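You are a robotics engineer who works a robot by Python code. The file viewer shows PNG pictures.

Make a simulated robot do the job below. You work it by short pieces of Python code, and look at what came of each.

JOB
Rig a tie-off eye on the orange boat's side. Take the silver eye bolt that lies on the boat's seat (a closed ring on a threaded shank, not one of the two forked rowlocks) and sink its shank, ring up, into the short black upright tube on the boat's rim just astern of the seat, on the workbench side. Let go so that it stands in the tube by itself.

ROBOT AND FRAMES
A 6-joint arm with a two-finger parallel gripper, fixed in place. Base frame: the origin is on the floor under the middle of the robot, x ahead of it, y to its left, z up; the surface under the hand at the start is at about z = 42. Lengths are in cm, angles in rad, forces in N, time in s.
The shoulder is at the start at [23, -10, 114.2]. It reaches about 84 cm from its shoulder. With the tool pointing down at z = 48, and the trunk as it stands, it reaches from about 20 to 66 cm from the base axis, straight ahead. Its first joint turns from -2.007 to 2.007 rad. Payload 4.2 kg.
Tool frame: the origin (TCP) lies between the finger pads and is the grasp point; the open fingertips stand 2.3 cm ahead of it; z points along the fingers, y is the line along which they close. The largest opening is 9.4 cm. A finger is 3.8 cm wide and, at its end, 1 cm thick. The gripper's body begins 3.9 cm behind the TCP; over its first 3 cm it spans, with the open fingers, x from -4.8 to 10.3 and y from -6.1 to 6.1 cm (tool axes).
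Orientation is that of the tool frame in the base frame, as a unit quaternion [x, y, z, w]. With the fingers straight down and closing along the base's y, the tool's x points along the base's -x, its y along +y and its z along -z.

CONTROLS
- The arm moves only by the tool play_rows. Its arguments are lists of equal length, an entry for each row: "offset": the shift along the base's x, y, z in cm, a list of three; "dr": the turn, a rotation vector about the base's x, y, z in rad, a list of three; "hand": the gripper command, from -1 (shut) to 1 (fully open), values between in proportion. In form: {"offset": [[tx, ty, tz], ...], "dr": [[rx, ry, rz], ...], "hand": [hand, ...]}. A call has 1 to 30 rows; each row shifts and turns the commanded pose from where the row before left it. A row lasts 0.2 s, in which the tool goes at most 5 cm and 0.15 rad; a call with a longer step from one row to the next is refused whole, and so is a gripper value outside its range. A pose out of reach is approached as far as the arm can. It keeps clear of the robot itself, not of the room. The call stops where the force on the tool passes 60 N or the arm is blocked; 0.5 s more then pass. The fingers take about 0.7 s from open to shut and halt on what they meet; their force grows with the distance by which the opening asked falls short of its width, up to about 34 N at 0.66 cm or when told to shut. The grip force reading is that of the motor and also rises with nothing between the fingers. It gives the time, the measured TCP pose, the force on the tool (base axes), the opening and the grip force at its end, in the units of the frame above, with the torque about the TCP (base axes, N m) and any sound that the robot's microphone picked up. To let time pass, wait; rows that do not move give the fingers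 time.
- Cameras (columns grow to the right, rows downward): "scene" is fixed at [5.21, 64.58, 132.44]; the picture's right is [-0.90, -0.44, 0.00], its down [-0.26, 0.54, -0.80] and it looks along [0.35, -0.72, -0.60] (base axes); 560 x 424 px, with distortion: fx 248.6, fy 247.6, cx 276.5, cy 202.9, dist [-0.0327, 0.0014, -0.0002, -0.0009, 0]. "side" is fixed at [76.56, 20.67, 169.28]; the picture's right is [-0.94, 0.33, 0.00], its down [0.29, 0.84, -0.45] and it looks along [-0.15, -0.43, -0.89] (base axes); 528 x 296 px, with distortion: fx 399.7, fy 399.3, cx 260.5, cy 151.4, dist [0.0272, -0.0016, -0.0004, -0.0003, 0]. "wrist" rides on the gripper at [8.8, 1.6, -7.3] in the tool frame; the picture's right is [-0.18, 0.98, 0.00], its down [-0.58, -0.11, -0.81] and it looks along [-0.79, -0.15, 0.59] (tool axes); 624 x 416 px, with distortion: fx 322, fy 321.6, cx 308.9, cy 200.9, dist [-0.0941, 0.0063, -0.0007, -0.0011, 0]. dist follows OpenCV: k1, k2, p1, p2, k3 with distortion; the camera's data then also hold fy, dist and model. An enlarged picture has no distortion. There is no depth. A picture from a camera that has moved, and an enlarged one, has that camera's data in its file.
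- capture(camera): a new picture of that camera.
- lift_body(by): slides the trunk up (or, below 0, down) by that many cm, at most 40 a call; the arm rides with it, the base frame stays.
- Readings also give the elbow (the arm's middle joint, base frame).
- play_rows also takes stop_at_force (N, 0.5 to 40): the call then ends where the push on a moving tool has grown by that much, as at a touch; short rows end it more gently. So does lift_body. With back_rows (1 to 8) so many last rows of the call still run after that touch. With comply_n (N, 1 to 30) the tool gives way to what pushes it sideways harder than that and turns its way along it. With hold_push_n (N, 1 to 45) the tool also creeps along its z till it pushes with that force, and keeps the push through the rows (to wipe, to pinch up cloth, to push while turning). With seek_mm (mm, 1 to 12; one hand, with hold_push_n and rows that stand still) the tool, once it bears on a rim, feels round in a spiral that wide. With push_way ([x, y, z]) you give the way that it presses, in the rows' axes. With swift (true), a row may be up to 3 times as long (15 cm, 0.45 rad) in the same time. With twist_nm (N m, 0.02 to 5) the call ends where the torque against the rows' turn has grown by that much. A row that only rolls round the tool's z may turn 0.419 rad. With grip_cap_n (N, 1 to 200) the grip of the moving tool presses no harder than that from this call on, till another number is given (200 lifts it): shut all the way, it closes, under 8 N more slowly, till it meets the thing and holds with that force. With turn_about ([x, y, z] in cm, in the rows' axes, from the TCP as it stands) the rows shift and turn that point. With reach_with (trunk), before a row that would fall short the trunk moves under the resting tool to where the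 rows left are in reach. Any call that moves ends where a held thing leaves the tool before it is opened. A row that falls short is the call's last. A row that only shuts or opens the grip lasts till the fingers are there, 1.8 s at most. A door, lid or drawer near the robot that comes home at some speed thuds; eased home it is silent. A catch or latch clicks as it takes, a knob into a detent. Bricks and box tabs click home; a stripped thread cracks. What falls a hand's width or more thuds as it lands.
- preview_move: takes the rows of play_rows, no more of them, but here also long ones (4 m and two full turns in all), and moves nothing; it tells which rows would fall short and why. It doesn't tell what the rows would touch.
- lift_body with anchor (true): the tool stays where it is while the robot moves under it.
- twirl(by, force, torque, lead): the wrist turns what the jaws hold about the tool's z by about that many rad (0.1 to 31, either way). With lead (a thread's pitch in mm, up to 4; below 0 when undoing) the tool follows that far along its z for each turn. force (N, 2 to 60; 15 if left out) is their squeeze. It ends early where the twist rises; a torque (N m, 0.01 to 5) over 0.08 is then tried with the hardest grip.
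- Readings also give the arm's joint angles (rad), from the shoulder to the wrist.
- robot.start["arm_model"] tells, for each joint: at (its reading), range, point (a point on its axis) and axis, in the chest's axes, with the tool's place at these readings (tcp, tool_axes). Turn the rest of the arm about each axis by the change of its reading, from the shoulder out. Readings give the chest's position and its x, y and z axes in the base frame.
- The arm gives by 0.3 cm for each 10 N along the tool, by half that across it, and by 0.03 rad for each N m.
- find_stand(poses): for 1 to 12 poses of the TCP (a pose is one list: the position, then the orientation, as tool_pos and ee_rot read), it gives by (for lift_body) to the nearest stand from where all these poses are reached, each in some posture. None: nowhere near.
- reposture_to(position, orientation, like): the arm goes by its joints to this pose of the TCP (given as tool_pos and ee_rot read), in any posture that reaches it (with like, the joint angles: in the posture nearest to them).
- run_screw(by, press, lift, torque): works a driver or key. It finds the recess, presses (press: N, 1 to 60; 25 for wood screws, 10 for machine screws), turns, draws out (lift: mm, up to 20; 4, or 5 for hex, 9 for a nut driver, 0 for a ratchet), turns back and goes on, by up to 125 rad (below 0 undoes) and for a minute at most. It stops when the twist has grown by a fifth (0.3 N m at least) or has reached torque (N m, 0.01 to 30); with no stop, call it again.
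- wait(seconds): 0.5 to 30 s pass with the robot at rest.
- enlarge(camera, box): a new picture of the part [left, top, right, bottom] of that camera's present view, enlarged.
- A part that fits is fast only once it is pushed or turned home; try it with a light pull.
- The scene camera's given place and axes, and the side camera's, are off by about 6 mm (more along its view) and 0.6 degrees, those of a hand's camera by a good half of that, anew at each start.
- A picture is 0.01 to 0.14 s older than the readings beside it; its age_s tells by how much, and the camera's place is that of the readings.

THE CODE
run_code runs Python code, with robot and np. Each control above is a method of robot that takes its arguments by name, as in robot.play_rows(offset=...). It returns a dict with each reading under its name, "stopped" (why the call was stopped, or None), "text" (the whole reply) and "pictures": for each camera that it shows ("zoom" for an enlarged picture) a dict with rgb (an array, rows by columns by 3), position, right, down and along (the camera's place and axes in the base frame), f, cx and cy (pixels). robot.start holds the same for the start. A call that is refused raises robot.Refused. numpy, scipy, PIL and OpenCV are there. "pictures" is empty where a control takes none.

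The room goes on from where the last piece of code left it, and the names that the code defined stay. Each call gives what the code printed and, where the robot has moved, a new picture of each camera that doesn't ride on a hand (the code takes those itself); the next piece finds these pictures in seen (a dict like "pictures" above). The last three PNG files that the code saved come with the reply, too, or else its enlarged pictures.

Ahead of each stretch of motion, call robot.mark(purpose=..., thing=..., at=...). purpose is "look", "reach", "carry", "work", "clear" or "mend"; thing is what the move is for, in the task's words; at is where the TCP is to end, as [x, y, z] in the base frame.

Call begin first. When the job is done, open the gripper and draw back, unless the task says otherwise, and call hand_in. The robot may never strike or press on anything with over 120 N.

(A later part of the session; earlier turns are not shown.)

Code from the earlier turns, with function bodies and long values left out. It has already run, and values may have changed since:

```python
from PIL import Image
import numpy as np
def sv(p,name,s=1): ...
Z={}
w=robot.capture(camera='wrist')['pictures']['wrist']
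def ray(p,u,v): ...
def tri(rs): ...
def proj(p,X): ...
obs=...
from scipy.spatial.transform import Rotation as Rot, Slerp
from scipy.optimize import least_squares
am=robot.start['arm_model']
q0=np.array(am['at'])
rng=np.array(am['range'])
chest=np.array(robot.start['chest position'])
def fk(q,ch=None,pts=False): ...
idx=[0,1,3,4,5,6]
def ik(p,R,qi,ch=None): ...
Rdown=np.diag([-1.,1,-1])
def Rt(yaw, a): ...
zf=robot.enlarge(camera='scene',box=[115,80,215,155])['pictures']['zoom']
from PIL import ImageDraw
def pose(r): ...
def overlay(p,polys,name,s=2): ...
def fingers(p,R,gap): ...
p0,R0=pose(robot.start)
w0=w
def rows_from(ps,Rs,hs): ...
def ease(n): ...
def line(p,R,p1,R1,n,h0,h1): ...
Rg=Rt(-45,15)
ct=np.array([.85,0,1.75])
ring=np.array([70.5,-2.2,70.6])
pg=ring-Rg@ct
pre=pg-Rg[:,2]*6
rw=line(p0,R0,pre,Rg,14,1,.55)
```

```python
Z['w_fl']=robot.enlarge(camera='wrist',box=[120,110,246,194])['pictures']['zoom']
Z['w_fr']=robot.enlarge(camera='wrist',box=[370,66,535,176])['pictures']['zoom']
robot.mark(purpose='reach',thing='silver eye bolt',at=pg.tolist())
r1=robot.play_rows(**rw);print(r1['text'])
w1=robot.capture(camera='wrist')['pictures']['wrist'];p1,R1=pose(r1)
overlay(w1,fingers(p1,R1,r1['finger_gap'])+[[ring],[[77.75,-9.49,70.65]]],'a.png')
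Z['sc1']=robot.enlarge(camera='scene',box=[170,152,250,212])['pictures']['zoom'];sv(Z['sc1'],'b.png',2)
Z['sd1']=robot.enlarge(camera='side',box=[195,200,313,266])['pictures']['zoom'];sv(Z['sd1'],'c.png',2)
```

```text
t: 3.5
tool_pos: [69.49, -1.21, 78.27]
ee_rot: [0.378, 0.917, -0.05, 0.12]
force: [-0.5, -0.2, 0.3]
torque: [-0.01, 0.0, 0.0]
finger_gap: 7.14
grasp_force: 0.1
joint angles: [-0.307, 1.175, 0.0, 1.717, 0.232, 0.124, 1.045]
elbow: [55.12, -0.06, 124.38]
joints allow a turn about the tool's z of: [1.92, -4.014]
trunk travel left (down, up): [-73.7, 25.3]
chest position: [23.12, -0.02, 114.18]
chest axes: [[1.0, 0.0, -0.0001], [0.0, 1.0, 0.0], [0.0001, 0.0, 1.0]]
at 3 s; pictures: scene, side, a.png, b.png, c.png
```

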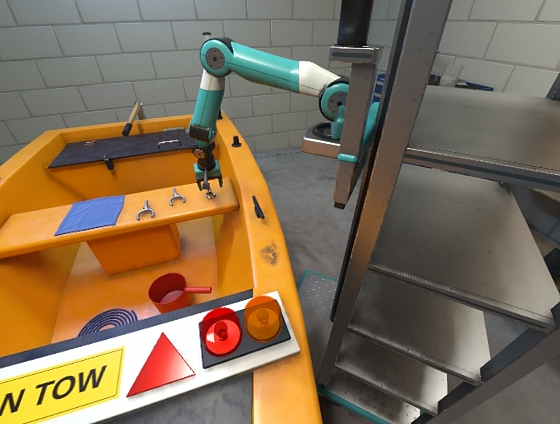

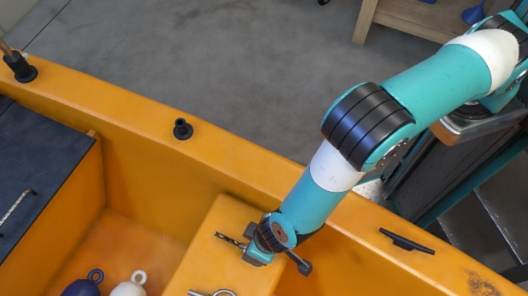

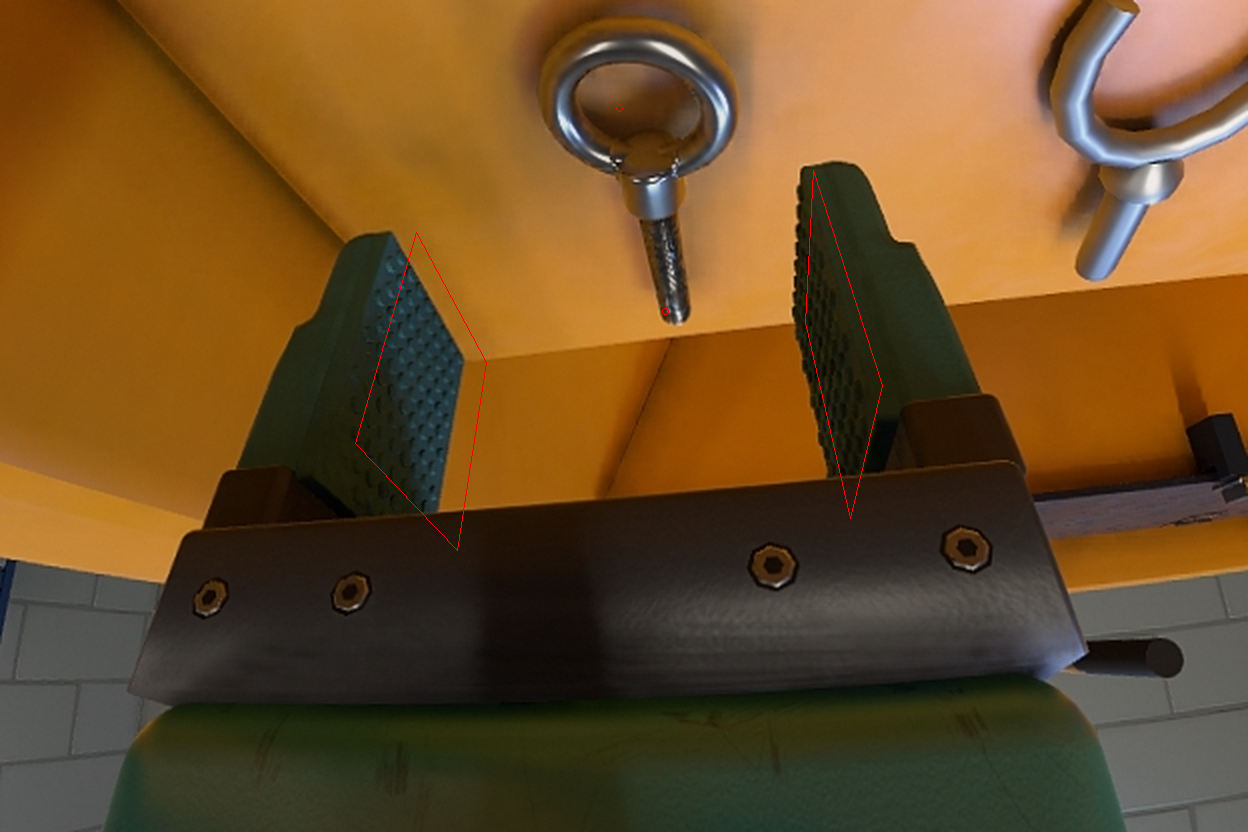

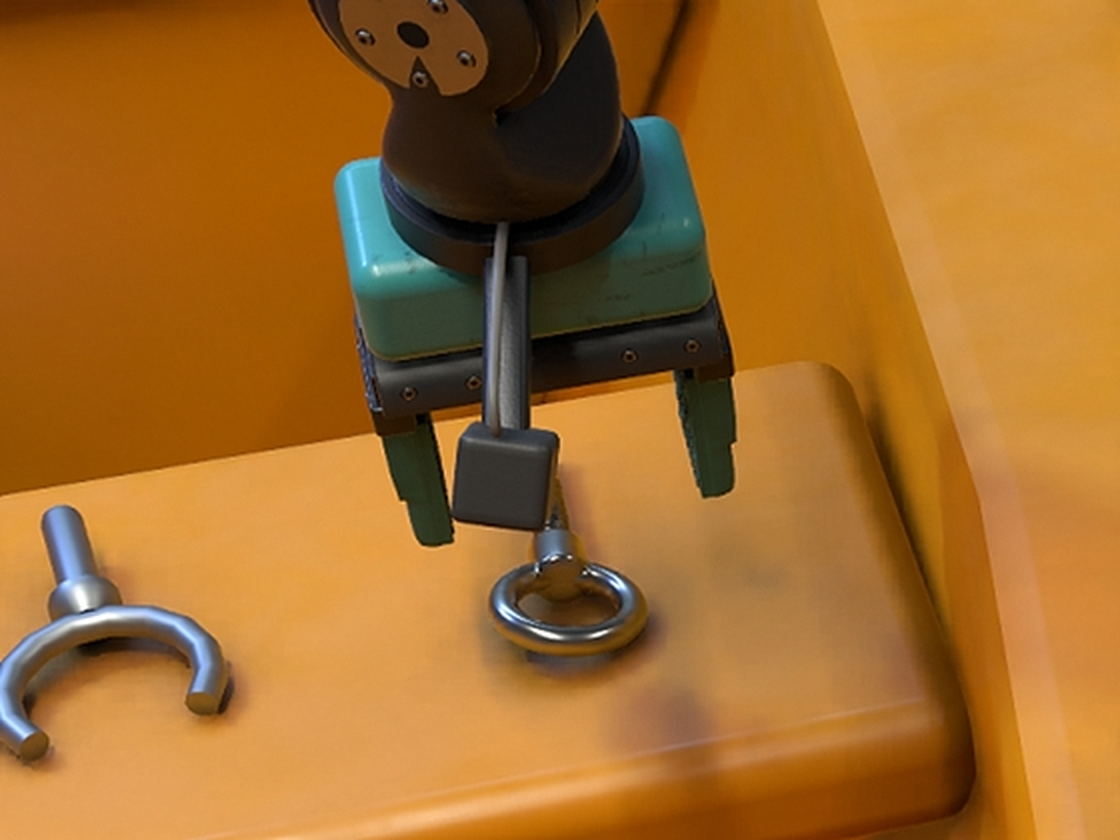

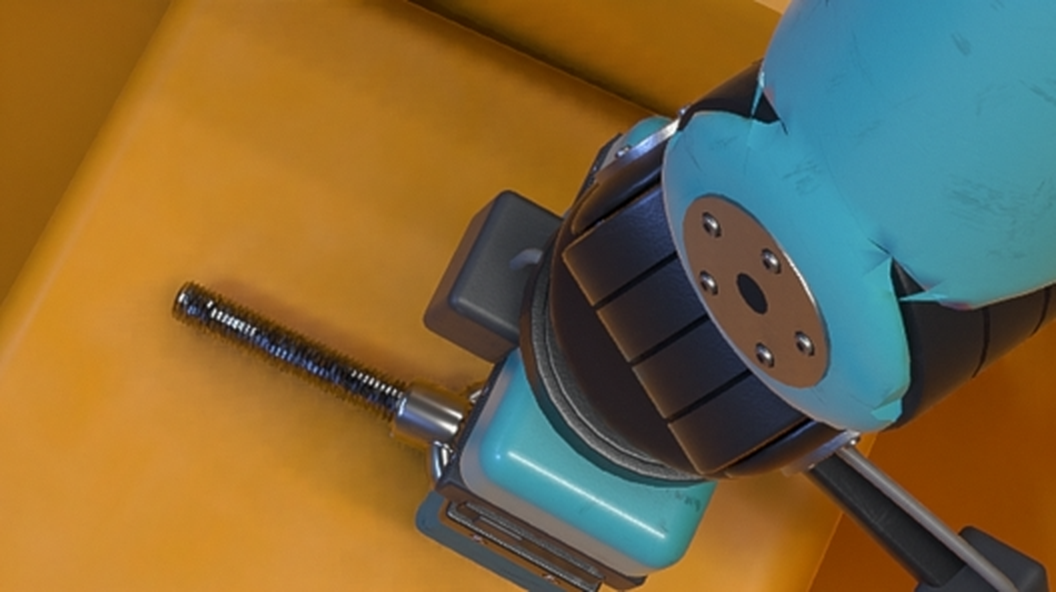

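```python
Z['w1_ring']=robot.enlarge(camera='wrist',box=[230,0,410,120])['pictures']['zoom'];sv(Z['w1_ring'],'a.png',2)
Z['w1_sh']=robot.enlarge(camera='wrist',box=[255,70,405,170])['pictures']['zoom'];sv(Z['w1_sh'],'b.png',2)
im=Image.new('RGB',(1248,416));im.paste(Image.fromarray(Z['w_fl']['rgb'].astype(np.uint8)),(0,0));im.paste(Image.fromarray(Z['w_fr']['rgb'].astype(np.uint8)),(624,0));im.save('c.png')
for ww,(p,R) in((w0,(p0,R0)),(w1,(p1,R1))):
    print(R.T@(ww['position']-p),[np.round(R.T@ww[k],4).tolist() for k in('right','down','along')])
print(r1['ee_rot'])
```

```text
[ 8.96  1.62 -7.36] [[-0.1848, 0.9828, -0.0005], [-0.5809, -0.1096, -0.8066], [-0.7927, -0.1488, 0.5912]]
[ 8.66  1.49 -7.13] [[-0.1856, 0.9827, -0.0012], [-0.5807, -0.1106, -0.8065], [-0.7927, -0.1491, 0.5911]]
[0.378, 0.917, -0.05, 0.12]
at 3 s; pictures: a.png, b.png, c.png
```

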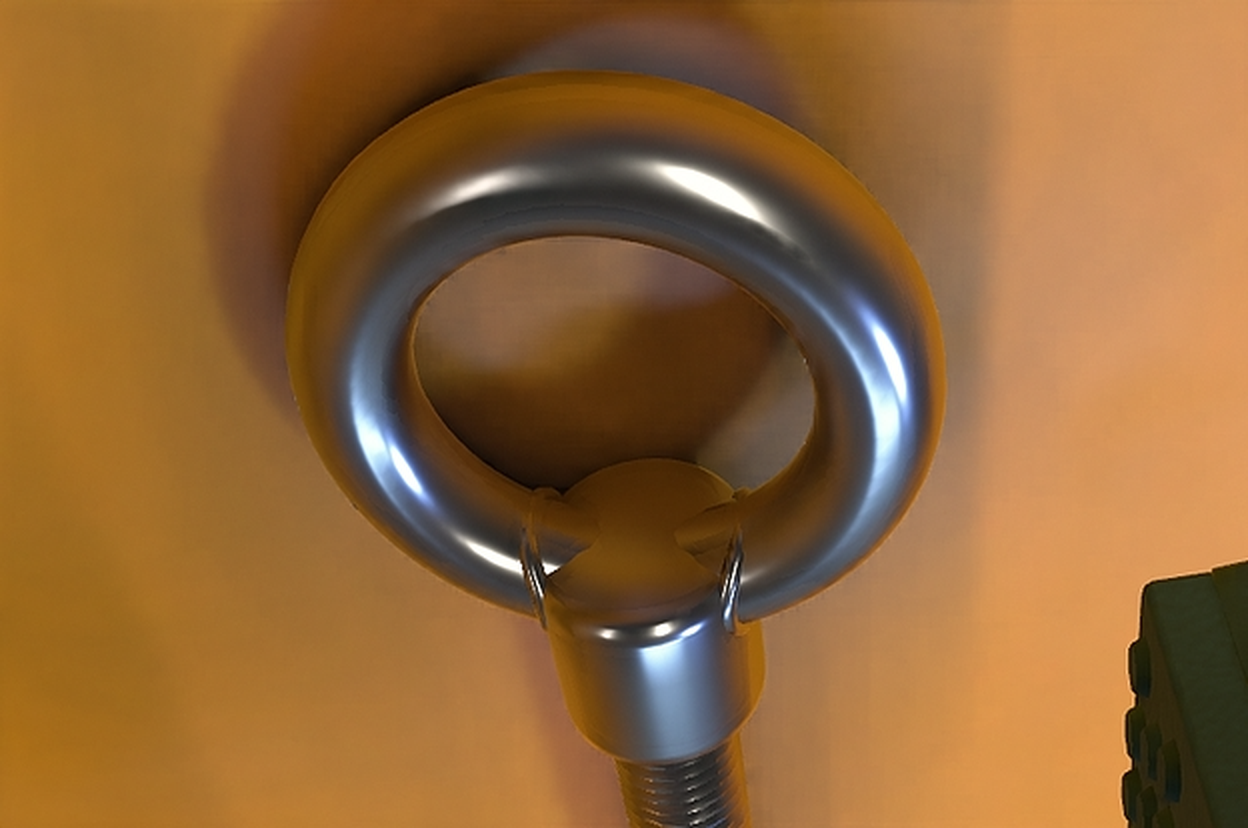

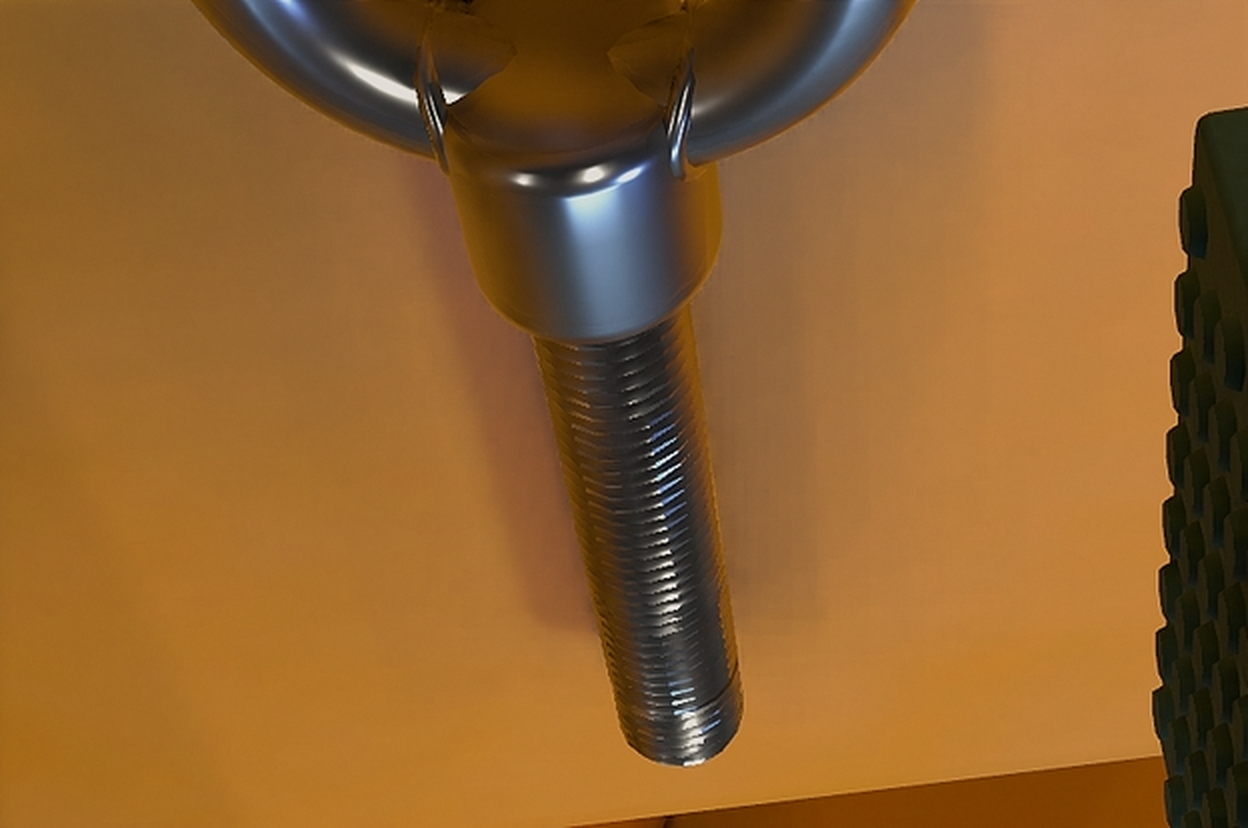

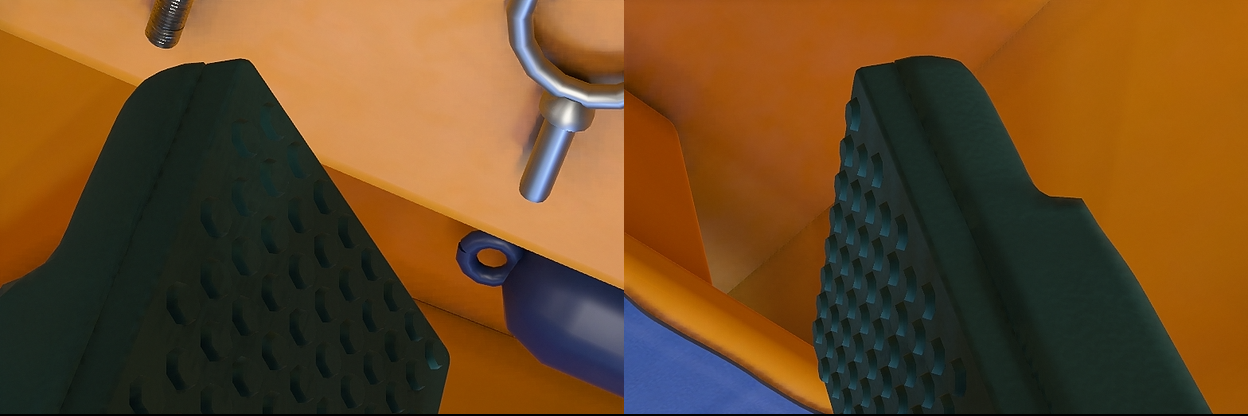

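```python
CT=np.array([8.8,1.6,-7.3]);CA=np.stack([R0.T@w0[k] for k in('right','down','along')],1)
def campose(ww):
    A=np.stack([ww[k] for k in('right','down','along')],1);R=Rot.from_matrix(A@CA.T).as_matrix()
    return ww['position']-R@CT,R
print(campose(w0)[0],p0,fk(robot.start['joint angles'])[0]);print(campose(w1)[0],p1,fk(r1['joint angles'])[0])
T0=campose(w0);T1=campose(w1)
def loc(p,uv):
    o,d=ray(p,(uv[0]+.5)/2-.5,(uv[1]+.5)/2-.5);A=np.stack([p[k] for k in('right','down','along')],1)
    return (o,A,A.T@d)
def cr(l,e):
    o,A,d=l;return o+A@e[:3],A@(d+np.cross(e[3:],d))
ringobs=[('w',Z['w1_ring'],[(590,70),(286,340),(946,385),(400,122),(830,155),(356,508),(880,540),(470,591),(800,602)]+[(580,236),(413,345),(816,400),(470,455),(740,286),(470,261)]),
('w',Z['w_bolt'],[(615,101),(510,205),(829,315),(735,416),(760,168),(540,300),(622,169),(765,305),(579,212)]),
('c',Z['scene_bolt'],[(464,512),(678,512),(572,575),(500,508),(640,510),(570,535)]),
('d',Z['side_bolt'],[(648,286),(733,370),(650,451),(562,375)])]
shobs=[('w',Z['w1_sh'],[(535,345),(692,305),(576,525),(718,500),(612,690),(740,670)]),('w',Z['w_bolt'],[(566,435),(643,465),(480,685),(561,700)]),
('c',Z['scene_bolt'],[(501,295),(548,285),(525,405),(570,400)]),('d',Z['side_bolt'],[(330,192),(312,233),(540,293),(520,332)])]
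ringobs=[(c,loc(p,uv)) for c,p,L in ringobs for uv in L];shobs=[(c,loc(p,uv)) for c,p,L in shobs for uv in L]
# point features
pts={'tube':[('d',Z['side_tube'],(493.5,245.5)),('c',Z['scene_tube'],(557,315)),('w',Z['w_tube'],(168,565))],
 'tip':[('d',Z['side_bolt'],(312,209)),('c',Z['scene_bolt'],(524,290)),('w',Z['w_bolt'],(518,701)),('w',Z['w1_sh'],(680,712))],
 'col':[('c',Z['scene_bolt'],(561,471)),('w',Z['w_bolt'],(638,343)),('w',Z['w1_ring'],(648,550))]}
P0={k:tri([cr(loc(p,uv),np.zeros(6)) for c,p,uv in L])[0] for k,L in pts.items()}
pts={k:[(c,loc(p,uv)) for c,p,uv in L] for k,L in pts.items()}
# gripper features: (name, sign, gap, T, cam, loc)
g=[]
for nm,sg,uv in[('so',-1,(210,597)),('si',-1,(351,592)),('si',1,(773,566)),('so',1,(966,548))]: g.append((nm,sg,0,T0,'w',loc(w0,uv)))
for nm,sg,uv in[('so',1,(472,433)),('si',1,(543,409)),('si',-1,(701,352))]: g.append((nm,sg,0,T0,'c',loc(zf,uv)))
for nm,sg,uv in[('so',1,(408,393)),('si',1,(474,382)),('si',-1,(629,356)),('so',-1,(692,345))]: g.append((nm,sg,0,T1,'c',loc(Z['sc1'],uv)))
for nm,sg,p,uv in[('fa',-1,Z['w_fl'],(494,118)),('fb',-1,Z['w_fl'],(900,706)),('fa',1,Z['w_fr'],(464,136))]: g.append((nm,sg,9.4,T0,'w',loc(p,uv)))
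for nm,sg,uv in[('fa',-1,(390,231)),('fb',-1,(464,358)),('fa',1,(802,167))]: g.append((nm,sg,7.14,T1,'w',loc(w1,uv)))
for nm,sg,uv in[('fa',-1,(832,627)),('fb',-1,(714,603)),('fa',1,(514,781))]: g.append((nm,sg,9.4,T0,'c',loc(zf,uv)))
th=np.linspace(0,2*np.pi,720)
def ringres(o,d,C,B,Rr,rr):
    X=C+Rr*(np.outer(np.cos(th),B[:,0])+np.outer(np.sin(th),B[:,1]))
    return np.linalg.norm(np.cross(X-o,d),axis=1).min()-rr
def shres(o,d,C,ax,rs):
    n=np.cross(d,ax);return abs((C-o)@n)/np.linalg.norm(n)-rs
def sig(o,X): return .012+.0007*np.linalg.norm(X-o)
def res(x):
    E={'w':x[:6],'c':x[6:12],'d':x[12:18]};C=x[18:21];B=Rot.from_euler('ZYX',x[21:24]).as_matrix();Rr,rr,rs=x[24:27]
    sx,sz,so,si,fx,fy_,fz=x[27:34];out=[]
    out+=list(E['w']/[.3,.3,.4,.006,.006,.006])+list(E['c']/[.6,.6,.9,.01,.01,.01])+list(E['d']/[.6,.6,.9,.01,.01,.01])+[(fx-1.85)/.1,fy_/.15,(fz-2.3)/.05]
    for c,l in ringobs: o,d=cr(l,E[c]);out.append(ringres(o,d,C,B,Rr,rr)/sig(o,C))
    for c,l in shobs: o,d=cr(l,E[c]);out.append(shres(o,d,C,B[:,0],rs)/sig(o,C))
    for i,(k,L) in enumerate(pts.items()):
        X=x[34+3*i:37+3*i]
        for c,l in L: o,d=cr(l,E[c]);out+=list(np.cross(X-o,d)/sig(o,X)/1.5)
    for nm,sg,gap,(p,R),c,l in g:
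        X=p+R@np.array({'so':[sx,sg*so,sz],'si':[sx,sg*si,sz],'fa':[fx,sg*(gap/2+fy_),fz],'fb':[-fx,sg*(gap/2+fy_),fz]}[nm])
        o,d=cr(l,E[c]);out+=list(np.cross(X-o,d)/(sig(o,X)+(.03 if gap else 0)))
    return np.array(out)
x0=np.r_[np.zeros(18),ring,-.785,0,0,2,.4,.6,2.5,-5,4.3,2.3,1.85,0,2.3,np.concatenate(list(P0.values()))]
s=least_squares(res,x0,x_scale='jac',loss='soft_l1');xb=s.x;sd=np.sqrt(np.diag(np.linalg.inv(s.jac.T@s.jac)))
np.set_printoptions(precision=3)
print('rms',np.sqrt(np.mean(s.fun**2)),abs(s.fun).max())
for n,a,b in[('w',0,6),('c',6,12),('d',12,18),('C',18,21),('ypr',21,24),('rad',24,27),('grip',27,34),('tube',34,37),('tip',37,40),('col',40,43)]: print(n,xb[a:b],sd[a:b])
```

```text
[ 55.12  24.45 110.69] [ 55.28  24.43 110.63] [ 55.2   24.51 110.71]
[69.53 -1.42 78.15] [69.49 -1.21 78.27] [69.6  -1.35 78.24]
rms 0.375653295964903 1.5110914659962074
w [ 0.19  -0.001  0.297 -0.002  0.007 -0.003] [0.026 0.054 0.108 0.002 0.002 0.002]
c [-0.198  0.213  0.109  0.001 -0.013 -0.002] [0.301 0.249 0.313 0.002 0.002 0.005]
d [-0.116 -0.079 -0.113  0.003 -0.001  0.002] [0.524 0.532 0.676 0.005 0.005 0.006]
C [71.135 -1.87  70.759] [0.091 0.117 0.139]
ypr [-0.783  0.001  0.202] [0.003 0.012 0.011]
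rad [1.962 0.461 0.595] [0.021 0.008 0.011]
grip [ 2.631 -4.842  3.944  2.163  1.855  0.108  2.3  ] [0.07  0.086 0.033 0.02  0.032 0.039 0.049]
tube [ 78.494 -34.791  84.401] [0.248 0.443 0.263]
tip [78.421 -9.141 70.699] [0.155 0.187 0.159]
col [72.447 -3.137 70.627] [0.296 0.339 0.408]
at 3 s; pictures: none, as the robot has not moved
```

```python
E={'w':xb[:6],'c':xb[6:12],'d':xb[12:18]}
def cor(p,c):
    q=dict(p);A=np.stack([p[k] for k in('right','down','along')],1);e=E[c]
    q['position']=p['position']+A@e[:3];A2=A@Rot.from_rotvec(e[3:]).as_matrix()
    q['right'],q['down'],q['along']=A2.T;return q
C=xb[18:21];B=Rot.from_euler('ZYX',xb[21:24]).as_matrix()
t_=np.linspace(0,2*np.pi,60)
def circ(c,a,b,r): return c+r*(np.outer(np.cos(t_),a)+np.outer(np.sin(t_),b))
def boltp(C,B): return [circ(C,B[:,0],B[:,1],1.96)]+[circ(C+B[:,0]*l,B[:,1],B[:,2],r) for l,r in((1.75,.86),(3.5,.86),(10.3,.6))]
overlay(cor(Z['w1_sh'],'w'),boltp(C,B),'a.png');overlay(cor(Z['side_bolt'],'d'),boltp(C,B),'b.png');overlay(cor(Z['w_bolt'],'w'),boltp(C,B),'c.png')
```

```text
at 3 s; pictures: a.png, b.png, c.png
```

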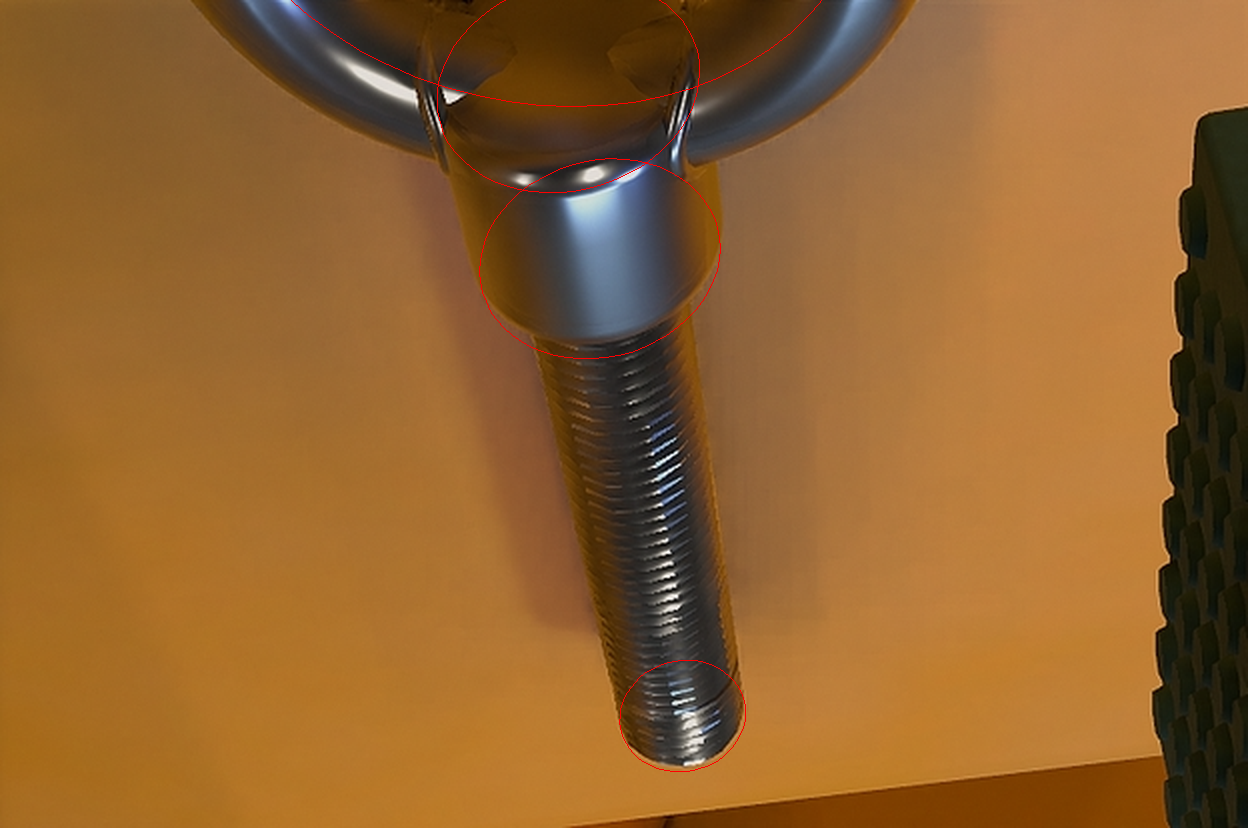

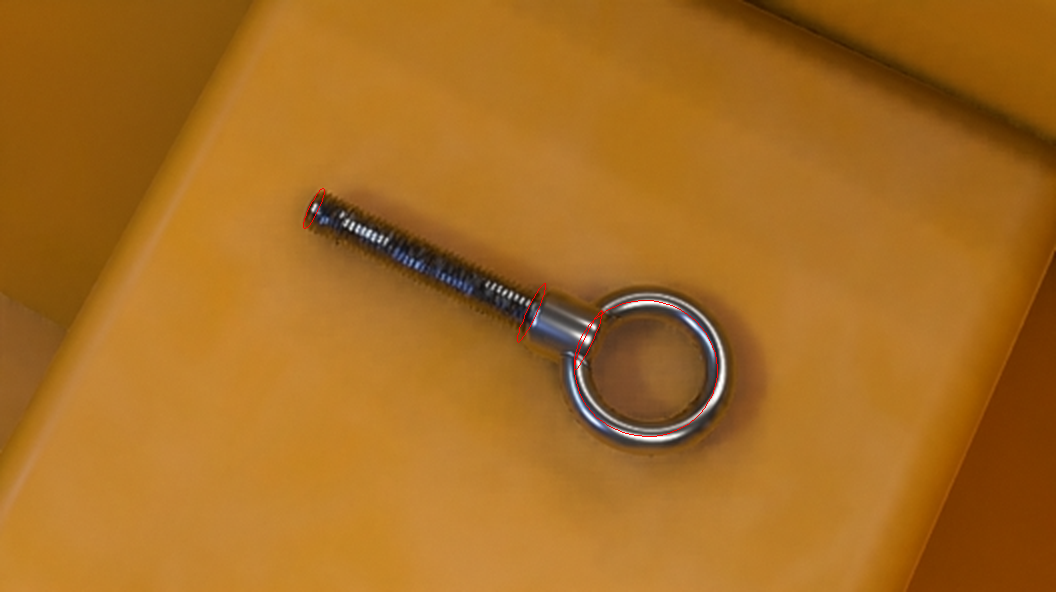

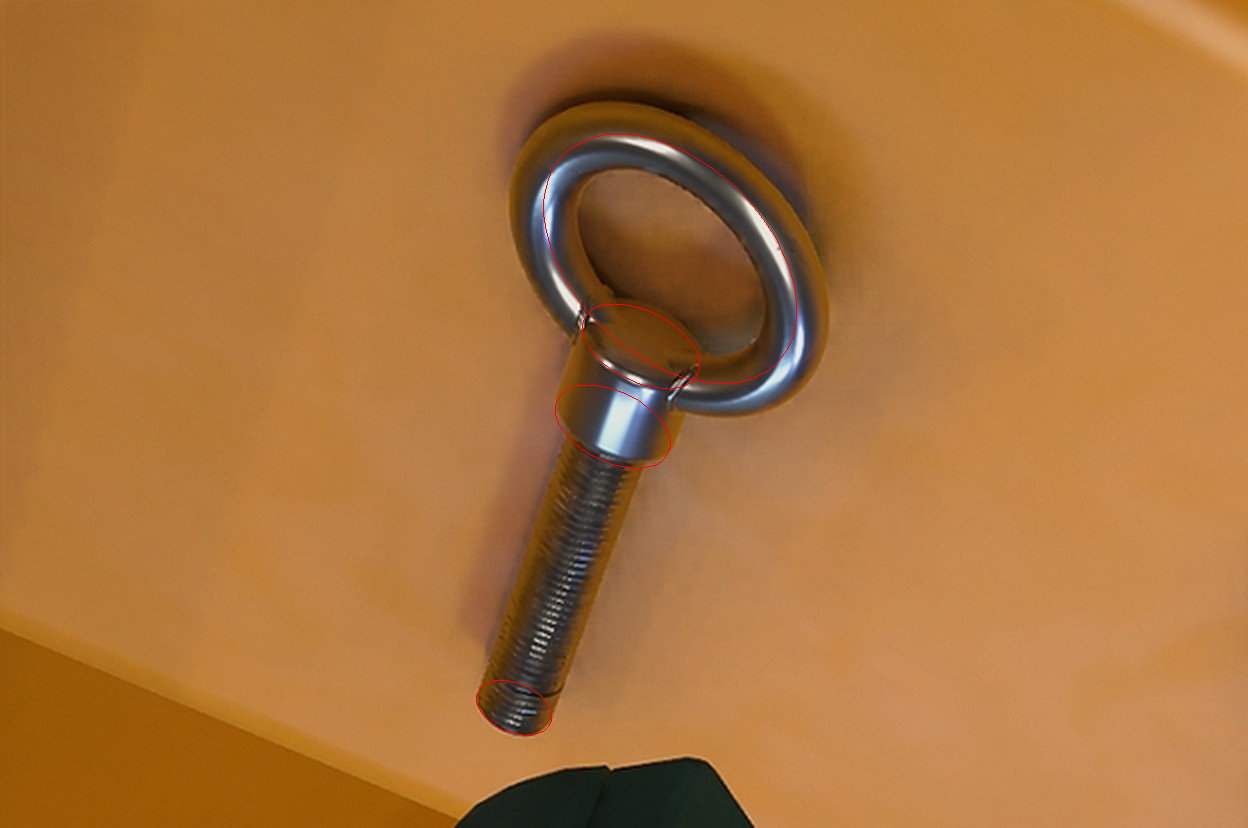

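```python
yaw=np.degrees(xb[21]);d=np.array([np.cos(xb[21]),np.sin(xb[21]),0]);A_=30
Rg=Rt(yaw,A_);corner=C+d*2.9;corner[2]=70.07
pg=corner-Rg@[1.9,0,2.3];print(pg,pg-T1[0],ik(pg,Rg,r1['joint angles']))
rw=line(T1[0],T1[1],pg,Rg,7,.52,-.1)
robot.mark(purpose='reach',thing='silver eye bolt',at=pg.tolist())
r2=robot.play_rows(**rw,stop_at_force=5);print(r2['text'],r2['stopped'])
w2=robot.capture(camera='wrist')['pictures']['wrist'];T2=campose(w2);print(T2[0],fk(r2['joint angles'])[0])
overlay(cor(w2,'w'),fingers(*T2,r2['finger_gap'])+boltp(C,B),'a.png')
Z['sc2']=robot.enlarge(camera='scene',box=[180,168,240,213])['pictures']['zoom'];sv(Z['sc2'],'b.png',2)
Z['sd2']=robot.enlarge(camera='side',box=[195,210,283,276])['pictures']['zoom'];sv(Z['sd2'],'c.png',2)
```

```text
[73.543 -4.265 73.012] [ 4.009 -2.846 -5.134] (array([-0.34 ,  1.39 ,  0.   ,  1.517,  0.468, -0.01 ,  1.069]), np.float64(2.23564938440828e-14))
t: 7.0
tool_pos: [73.51, -4.26, 73.17]
ee_rot: [0.37, 0.893, -0.098, 0.239]
force: [0.5, 0.2, -0.6]
torque: [0.0, 0.03, -0.01]
finger_gap: 4.19
grasp_force: 0.0
joint angles: [-0.34, 1.386, 0.0, 1.518, 0.468, -0.01, 1.072]
elbow: [56.31, 1.57, 116.8]
joints allow a turn about the tool's z of: [1.92, -4.014]
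trunk travel left (down, up): [-73.7, 25.3]
chest position: [23.12, -0.02, 114.18]
chest axes: [[1.0, 0.0, -0.0001], [0.0, 1.0, 0.0], [0.0001, 0.0, 1.0]] None
[73.483 -4.283 73.138] [73.684 -4.238 73.226]
at 7 s; pictures: scene, side, a.png, b.png, c.png
```

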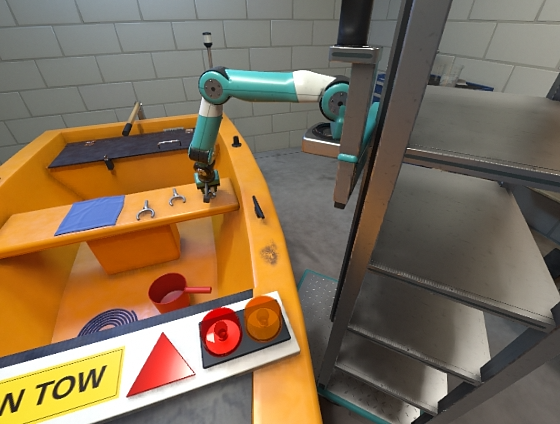

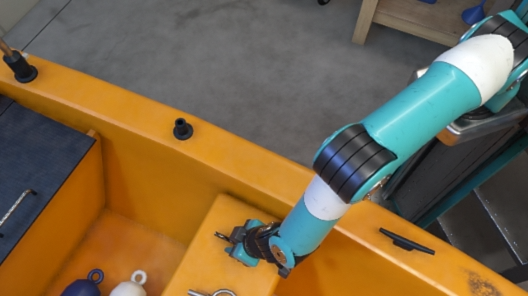

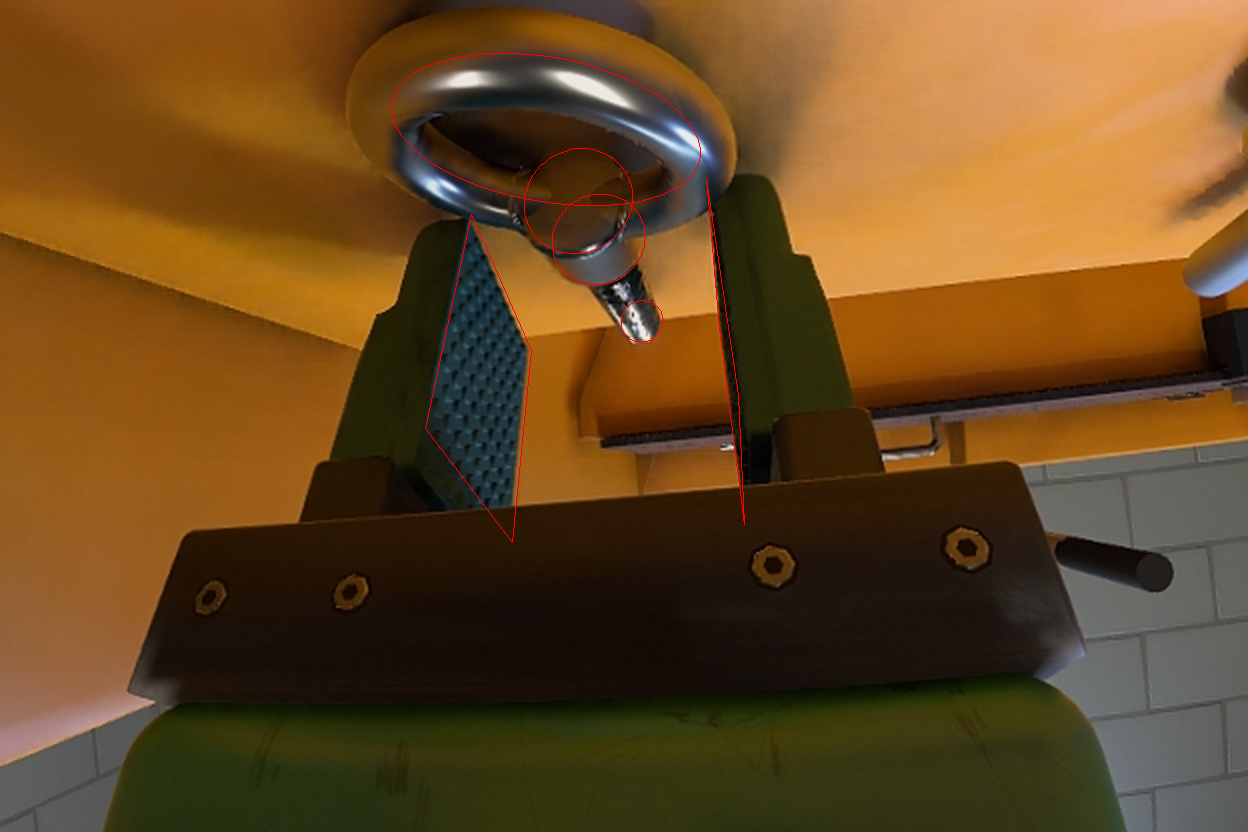

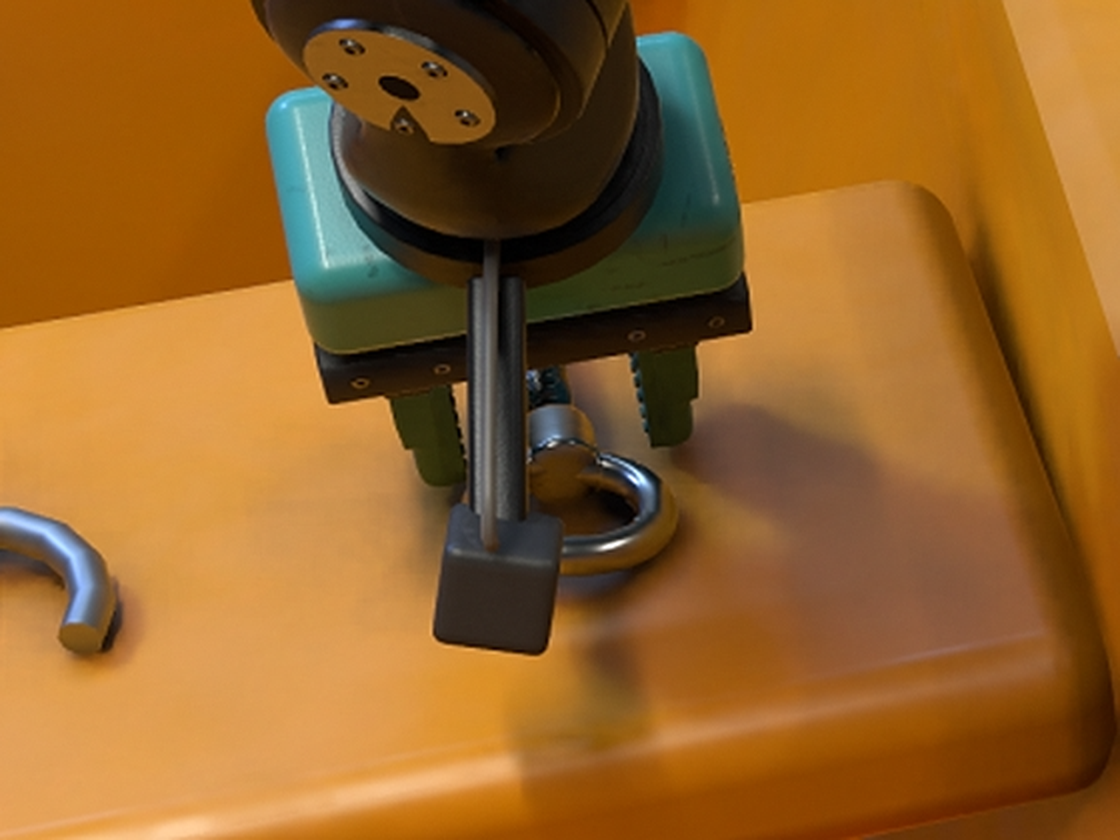

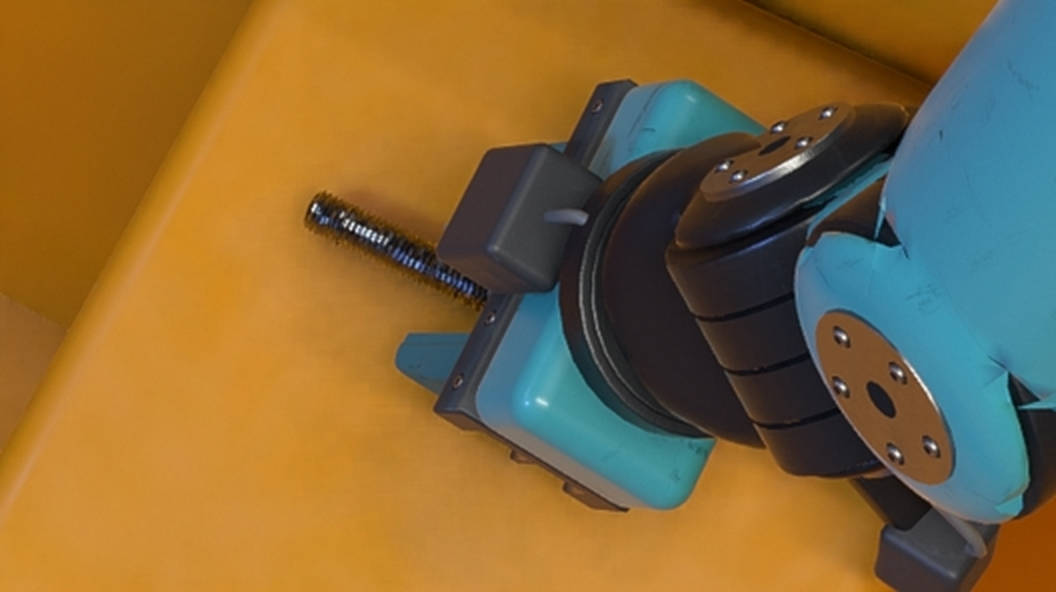

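```python
def uvray(p,uv): return ray(p,(uv[0]+.5)/2-.5,(uv[1]+.5)/2-.5)
def fitbolt(rings,shs,C0,B0,tips=[]):
    def f(x):
        Cc=C0+x[:3];Bb=Rot.from_rotvec(x[3:]).as_matrix()@B0
        out=[ringres(o,d,Cc,Bb,xb[24],xb[25])/sig(o,Cc) for o,d in rings]+[shres(o,d,Cc,Bb[:,0],xb[26])/sig(o,Cc) for o,d in shs]
        for o,d in tips: out+=list(np.cross(Cc+10.28*Bb[:,0]-o,d)/sig(o,Cc)/1.5)
        return np.array(out)
    s=least_squares(f,np.zeros(6),diff_step=None);print('fit rms',np.sqrt(np.mean(s.fun**2)),'sd',np.sqrt(np.diag(np.linalg.inv(s.jac.T@s.jac))))
    return C0+s.x[:3],Rot.from_rotvec(s.x[3:]).as_matrix()@B0
wc=cor(w2,'w')
C2,B2=fitbolt([uvray(wc,u) for u in[(346,105),(737,155),(500,7),(640,40),(400,188),(500,108),(700,87),(380,39)]],[uvray(wc,u) for u in[(591,288),(639,268),(622,333),(659,310)]],C,B,[uvray(wc,(640.5,322))])
print(C2-C,Rot.from_matrix(B2).as_euler('ZYX'))
cn=T2[0]+T2[1]@[1.9,0,2.3]-C2;print('corner along,lat,up',cn@d,cn@np.cross([0,0,1],d),cn[2])
```

```text
fit rms 1.1589651719708962 sd [0.02  0.032 0.026 0.007 0.006 0.002]
[-0.074  0.004  0.088] [-0.782  0.006  0.218]
corner along,lat,up 2.9266927097954367 0.004243910561458119 -0.6509429028586737
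at 7 s; pictures: none, as the robot has not moved
```

```python
r3=robot.play_rows(offset=[[0,0,0]],dr=[[0,0,0]],hand=[-1]);print(r3['text'])
w3=robot.capture(camera='wrist')['pictures']['wrist'];T3=campose(w3)
overlay(cor(w3,'w'),boltp(C2,B2),'a.png')
tube=xb[34:37].copy()
Ct=T2[1].T@(C2-T2[0]);Bt=T2[1].T@B2;tipt=Ct+10.28*Bt[:,0];print(Ct,tipt)
for yw in(-140,-150,-160,-170):
    Ri=Rt(yw,A_-90)
    for h in(3,-4.2):
        p=tube+[0,0,h]-Ri@tipt;q,e=ik(p,Ri,[.8,1.3,0,1.2,-1,.1,2.2]);print(yw,h,p,q,round(e,3))
```

```text
t: 7.6
tool_pos: [73.51, -4.26, 73.17]
ee_rot: [0.37, 0.893, -0.098, 0.239]
force: [0.1, 0.8, 1.0]
mean force: [0.36, 0.04, -0.01]
torque: [0.05, -0.02, 0.0]
finger_gap: 1.66
grasp_force: 34.1
joint angles: [-0.34, 1.388, 0.0, 1.518, 0.468, -0.01, 1.072]
elbow: [56.31, 1.57, 116.8]
joints allow a turn about the tool's z of: [1.92, -4.014]
trunk travel left (down, up): [-73.7, 25.3]
chest position: [23.12, -0.02, 114.18]
chest axes: [[1.0, 0.0, -0.0001], [0.0, 1.0, 0.0], [0.0001, 0.0, 1.0]]
[ 4.108 -0.004  0.272] [-4.76   0.012  5.471]
-140 3 [ 76.68  -36.297  94.259] [ 0.838  1.281  0.     1.141 -1.142  0.312  2.232] 0.0
-140 -4.2 [ 76.68  -36.297  87.059] [ 0.837  1.465  0.     0.993 -1.131  0.296  2.198] 0.0
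-150 3 [ 76.446 -35.959  94.259] [ 0.822  1.183  0.     1.377 -1.015  0.113  2.181] 0.0
-150 -4.2 [ 76.446 -35.959  87.059] [ 0.821  1.362  0.     1.255 -1.01   0.082  2.132] 0.0
-160 3 [ 76.275 -35.586  94.259] [ 0.793  1.113  0.     1.551 -0.912 -0.09   2.196] 0.0
-160 -4.2 [ 76.275 -35.586  87.059] [ 0.794  1.295  0.     1.438 -0.919 -0.132  2.14 ] 0.0
-170 3 [ 76.17  -35.188  94.259] [ 0.749  1.059  0.     1.686 -0.806 -0.292  2.266] 0.0
-170 -4.2 [ 76.17  -35.188  87.059] [ 0.751  1.246  0.     1.577 -0.826 -0.344  2.204] 0.0
at 8 s; pictures: scene, side, a.png
```

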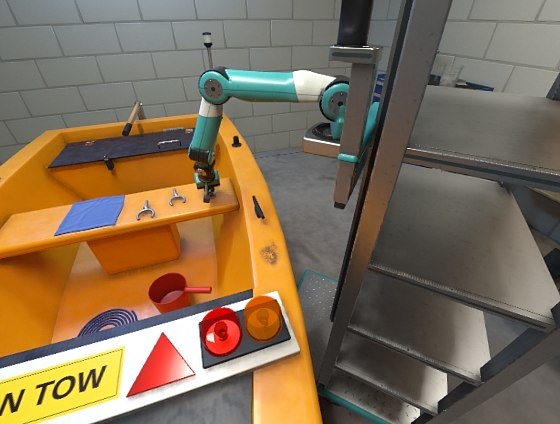

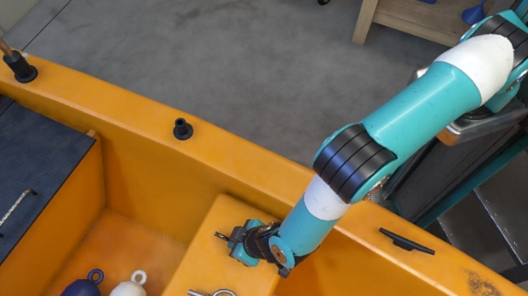

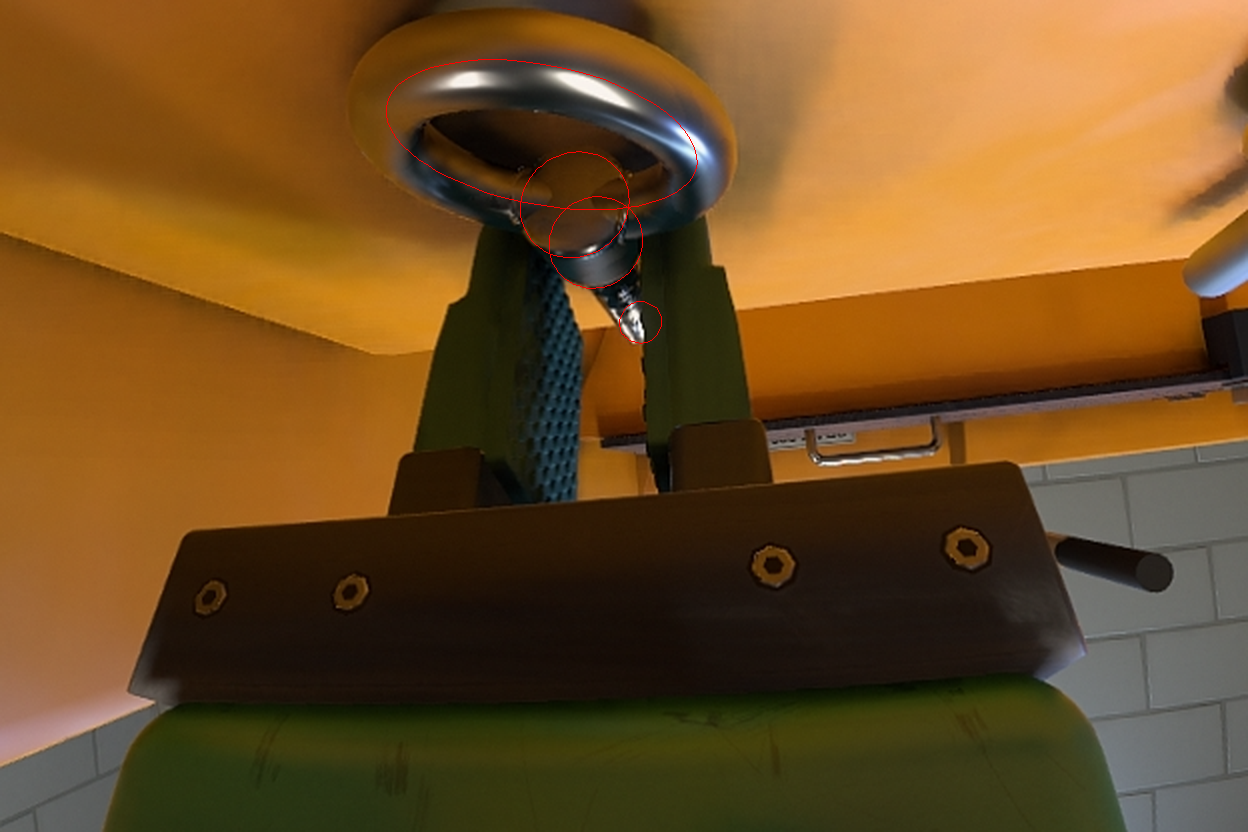

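```python
def onz(r,z): o,dd=r;return o+dd*(z-o[2])/dd[2]
sd0=cor(robot.start['pictures']['side'],'d')
e1=onz(ray(cor(Z['side_tube'],'d'),213,239),79.5);e2=onz(ray(sd0,400,268),79.5);print(e1,e2)
u_=(e2-e1)/np.linalg.norm(e2-e1);nin=np.cross(u_,[0,0,1]);print(nin,(C-e1)@nin)
Ri=Rt(-147,A_-90);pa=tube+[0,0,2.0]-Ri@tipt
n=26;s_=ease(n)
Pb=np.array([T3[0],T3[0]+[0,0,19],pa+[-1,11,7],pa])
ps=[(1-t)**3*Pb[0]+3*t*(1-t)**2*Pb[1]+3*t*t*(1-t)*Pb[2]+t**3*Pb[3] for t in s_]
rv=Rot.from_matrix(Ri@T3[1].T).as_rotvec();sr=np.r_[0,0,ease(n-3),1]
Rs=[Rot.from_rotvec(rv*t).as_matrix()@T3[1] for t in sr]
body=np.array([tipt,[10.3,1.6,-7]]+[[x,y,z] for x in(-4.8,3) for y in(-6.1,6.1) for z in(-3.9,-10)]+[[x,y,-18] for x in(-5,5) for y in(-5,5)])
q=np.array(r3['joint angles'])
for p,R in zip(ps,Rs):
    q,e=ik(p,R,q);X=p+body@R.T
    cl=np.hypot(np.maximum((X-e1)@nin,0),np.maximum(X[:,2]-80,0)).min()
    print(p.round(1),X[0].round(1),round(cl,1),q.round(2),round(e,2))
rw=rows_from(ps,Rs,[-1]*(n+1));print(np.linalg.norm(rw['offset'],axis=1).max(),np.linalg.norm(rw['dr'],axis=1).max())
print(robot.preview_move(**rw)['text'])
```

```text
[ 82.264 -31.126  79.5  ] [42.274 14.324 79.5  ]
[ 0.751  0.661 -0.   ] 10.970550627095578
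[73.5 -4.3 73.1] [78.4 -9.1 70.8] 4.5 [-0.34  1.39  0.    1.52  0.47 -0.02  1.07] 0.0
[73.5 -4.3 74.2] [78.4 -9.1 71.8] 4.7 [-0.34  1.36  0.    1.55  0.47 -0.01  1.07] 0.0
[73.5 -4.4 75.4] [78.4 -9.2 73.1] 4.7 [-0.34  1.32  0.    1.58  0.47 -0.01  1.07] 0.0
[73.5 -4.6 76.9] [78.3 -9.4 74.4] 4.7 [-0.32  1.28  0.    1.62  0.44 -0.01  1.09] 0.0
[73.5 -4.9 78.5] [78.1 -9.8 75.8] 4.6 [-0.3   1.22  0.    1.66  0.4  -0.    1.11] 0.0
[73.6 -5.3 80.2] [ 78.  -10.3  77.3] 4.8 [-0.26  1.17  0.    1.7   0.35  0.    1.14] 0.0
[73.7 -6.  82. ] [ 77.8 -11.   78.7] 5.5 [-0.22  1.11  0.    1.74  0.29  0.01  1.16] 0.0
[73.7 -6.9 83.8] [ 77.6 -11.8  80.2] 6.6 [-0.18  1.05  0.    1.77  0.23  0.02  1.19] 0.0
[73.8 -7.9 85.6] [ 77.4 -12.8  81.7] 7.9 [-0.12  1.    0.    1.8   0.16  0.03  1.22] 0.0
[74.  -9.2 87.3] [ 77.3 -14.   83. ] 8.2 [-0.05  0.95  0.    1.83  0.08  0.04  1.25] 0.0
[ 74.1 -10.7  89. ] [ 77.1 -15.2  84.2] 7.9 [ 0.02  0.91  0.    1.84 -0.01  0.06  1.28] 0.0
[ 74.3 -12.3  90.5] [ 77.  -16.6  85.3] 7.8 [ 0.09  0.87  0.    1.85 -0.1   0.08  1.32] 0.0
[ 74.4 -14.1  91.8] [ 76.9 -18.1  86.3] 7.8 [ 0.17  0.85  0.    1.84 -0.19  0.1   1.36] 0.0
[ 74.6 -16.   92.9] [ 76.9 -19.7  87.1] 7.9 [ 0.25  0.84  0.    1.83 -0.29  0.12  1.41] 0.0
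[ 74.8 -18.1  93.9] [ 76.9 -21.3  87.7] 8.1 [ 0.33  0.85  0.    1.81 -0.38  0.14  1.46] 0.0
[ 75.  -20.1  94.7] [ 76.9 -22.8  88.2] 8.3 [ 0.41  0.86  0.    1.78 -0.47  0.16  1.52] 0.0
[ 75.2 -22.2  95.2] [ 77.  -24.4  88.6] 8.6 [ 0.48  0.88  0.    1.74 -0.56  0.18  1.59] 0.0
[ 75.4 -24.2  95.6] [ 77.1 -25.9  88.7] 8.7 [ 0.55  0.91  0.    1.7  -0.65  0.19  1.66] 0.0
[ 75.6 -26.1  95.7] [ 77.2 -27.3  88.8] 8.8 [ 0.6   0.94  0.    1.65 -0.72  0.2   1.73] 0.0
[ 75.8 -27.9  95.7] [ 77.4 -28.7  88.7] 8.7 [ 0.65  0.98  0.    1.61 -0.79  0.2   1.81] 0.0
[ 75.9 -29.6  95.6] [ 77.6 -29.9  88.5] 8.5 [ 0.7   1.03  0.    1.55 -0.86  0.2   1.88] 0.0
[ 76.1 -31.2  95.3] [ 77.8 -31.   88.2] 8.2 [ 0.73  1.07  0.    1.5  -0.91  0.19  1.95] 0.0
[ 76.2 -32.5  94.9] [ 78.  -32.   87.9] 7.9 [ 0.76  1.11  0.    1.46 -0.95  0.18  2.02] 0.0
[ 76.3 -33.7  94.5] [ 78.1 -32.9  87.5] 7.5 [ 0.79  1.15  0.    1.41 -0.99  0.17  2.08] 0.0
[ 76.4 -34.7  94. ] [ 78.3 -33.6  87.1] 7.1 [ 0.81  1.18  0.    1.37 -1.02  0.16  2.13] 0.0
[ 76.5 -35.5  93.6] [ 78.4 -34.2  86.8] 6.8 [ 0.82  1.21  0.    1.33 -1.04  0.16  2.17] 0.0
[ 76.5 -36.1  93.3] [ 78.5 -34.8  86.4] 6.4 [ 0.83  1.23  0.    1.3  -1.05  0.17  2.18] 0.0
2.25097588046238 0.1253672214319993
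every row is in reach
at 8 s; pictures: scene, side
```

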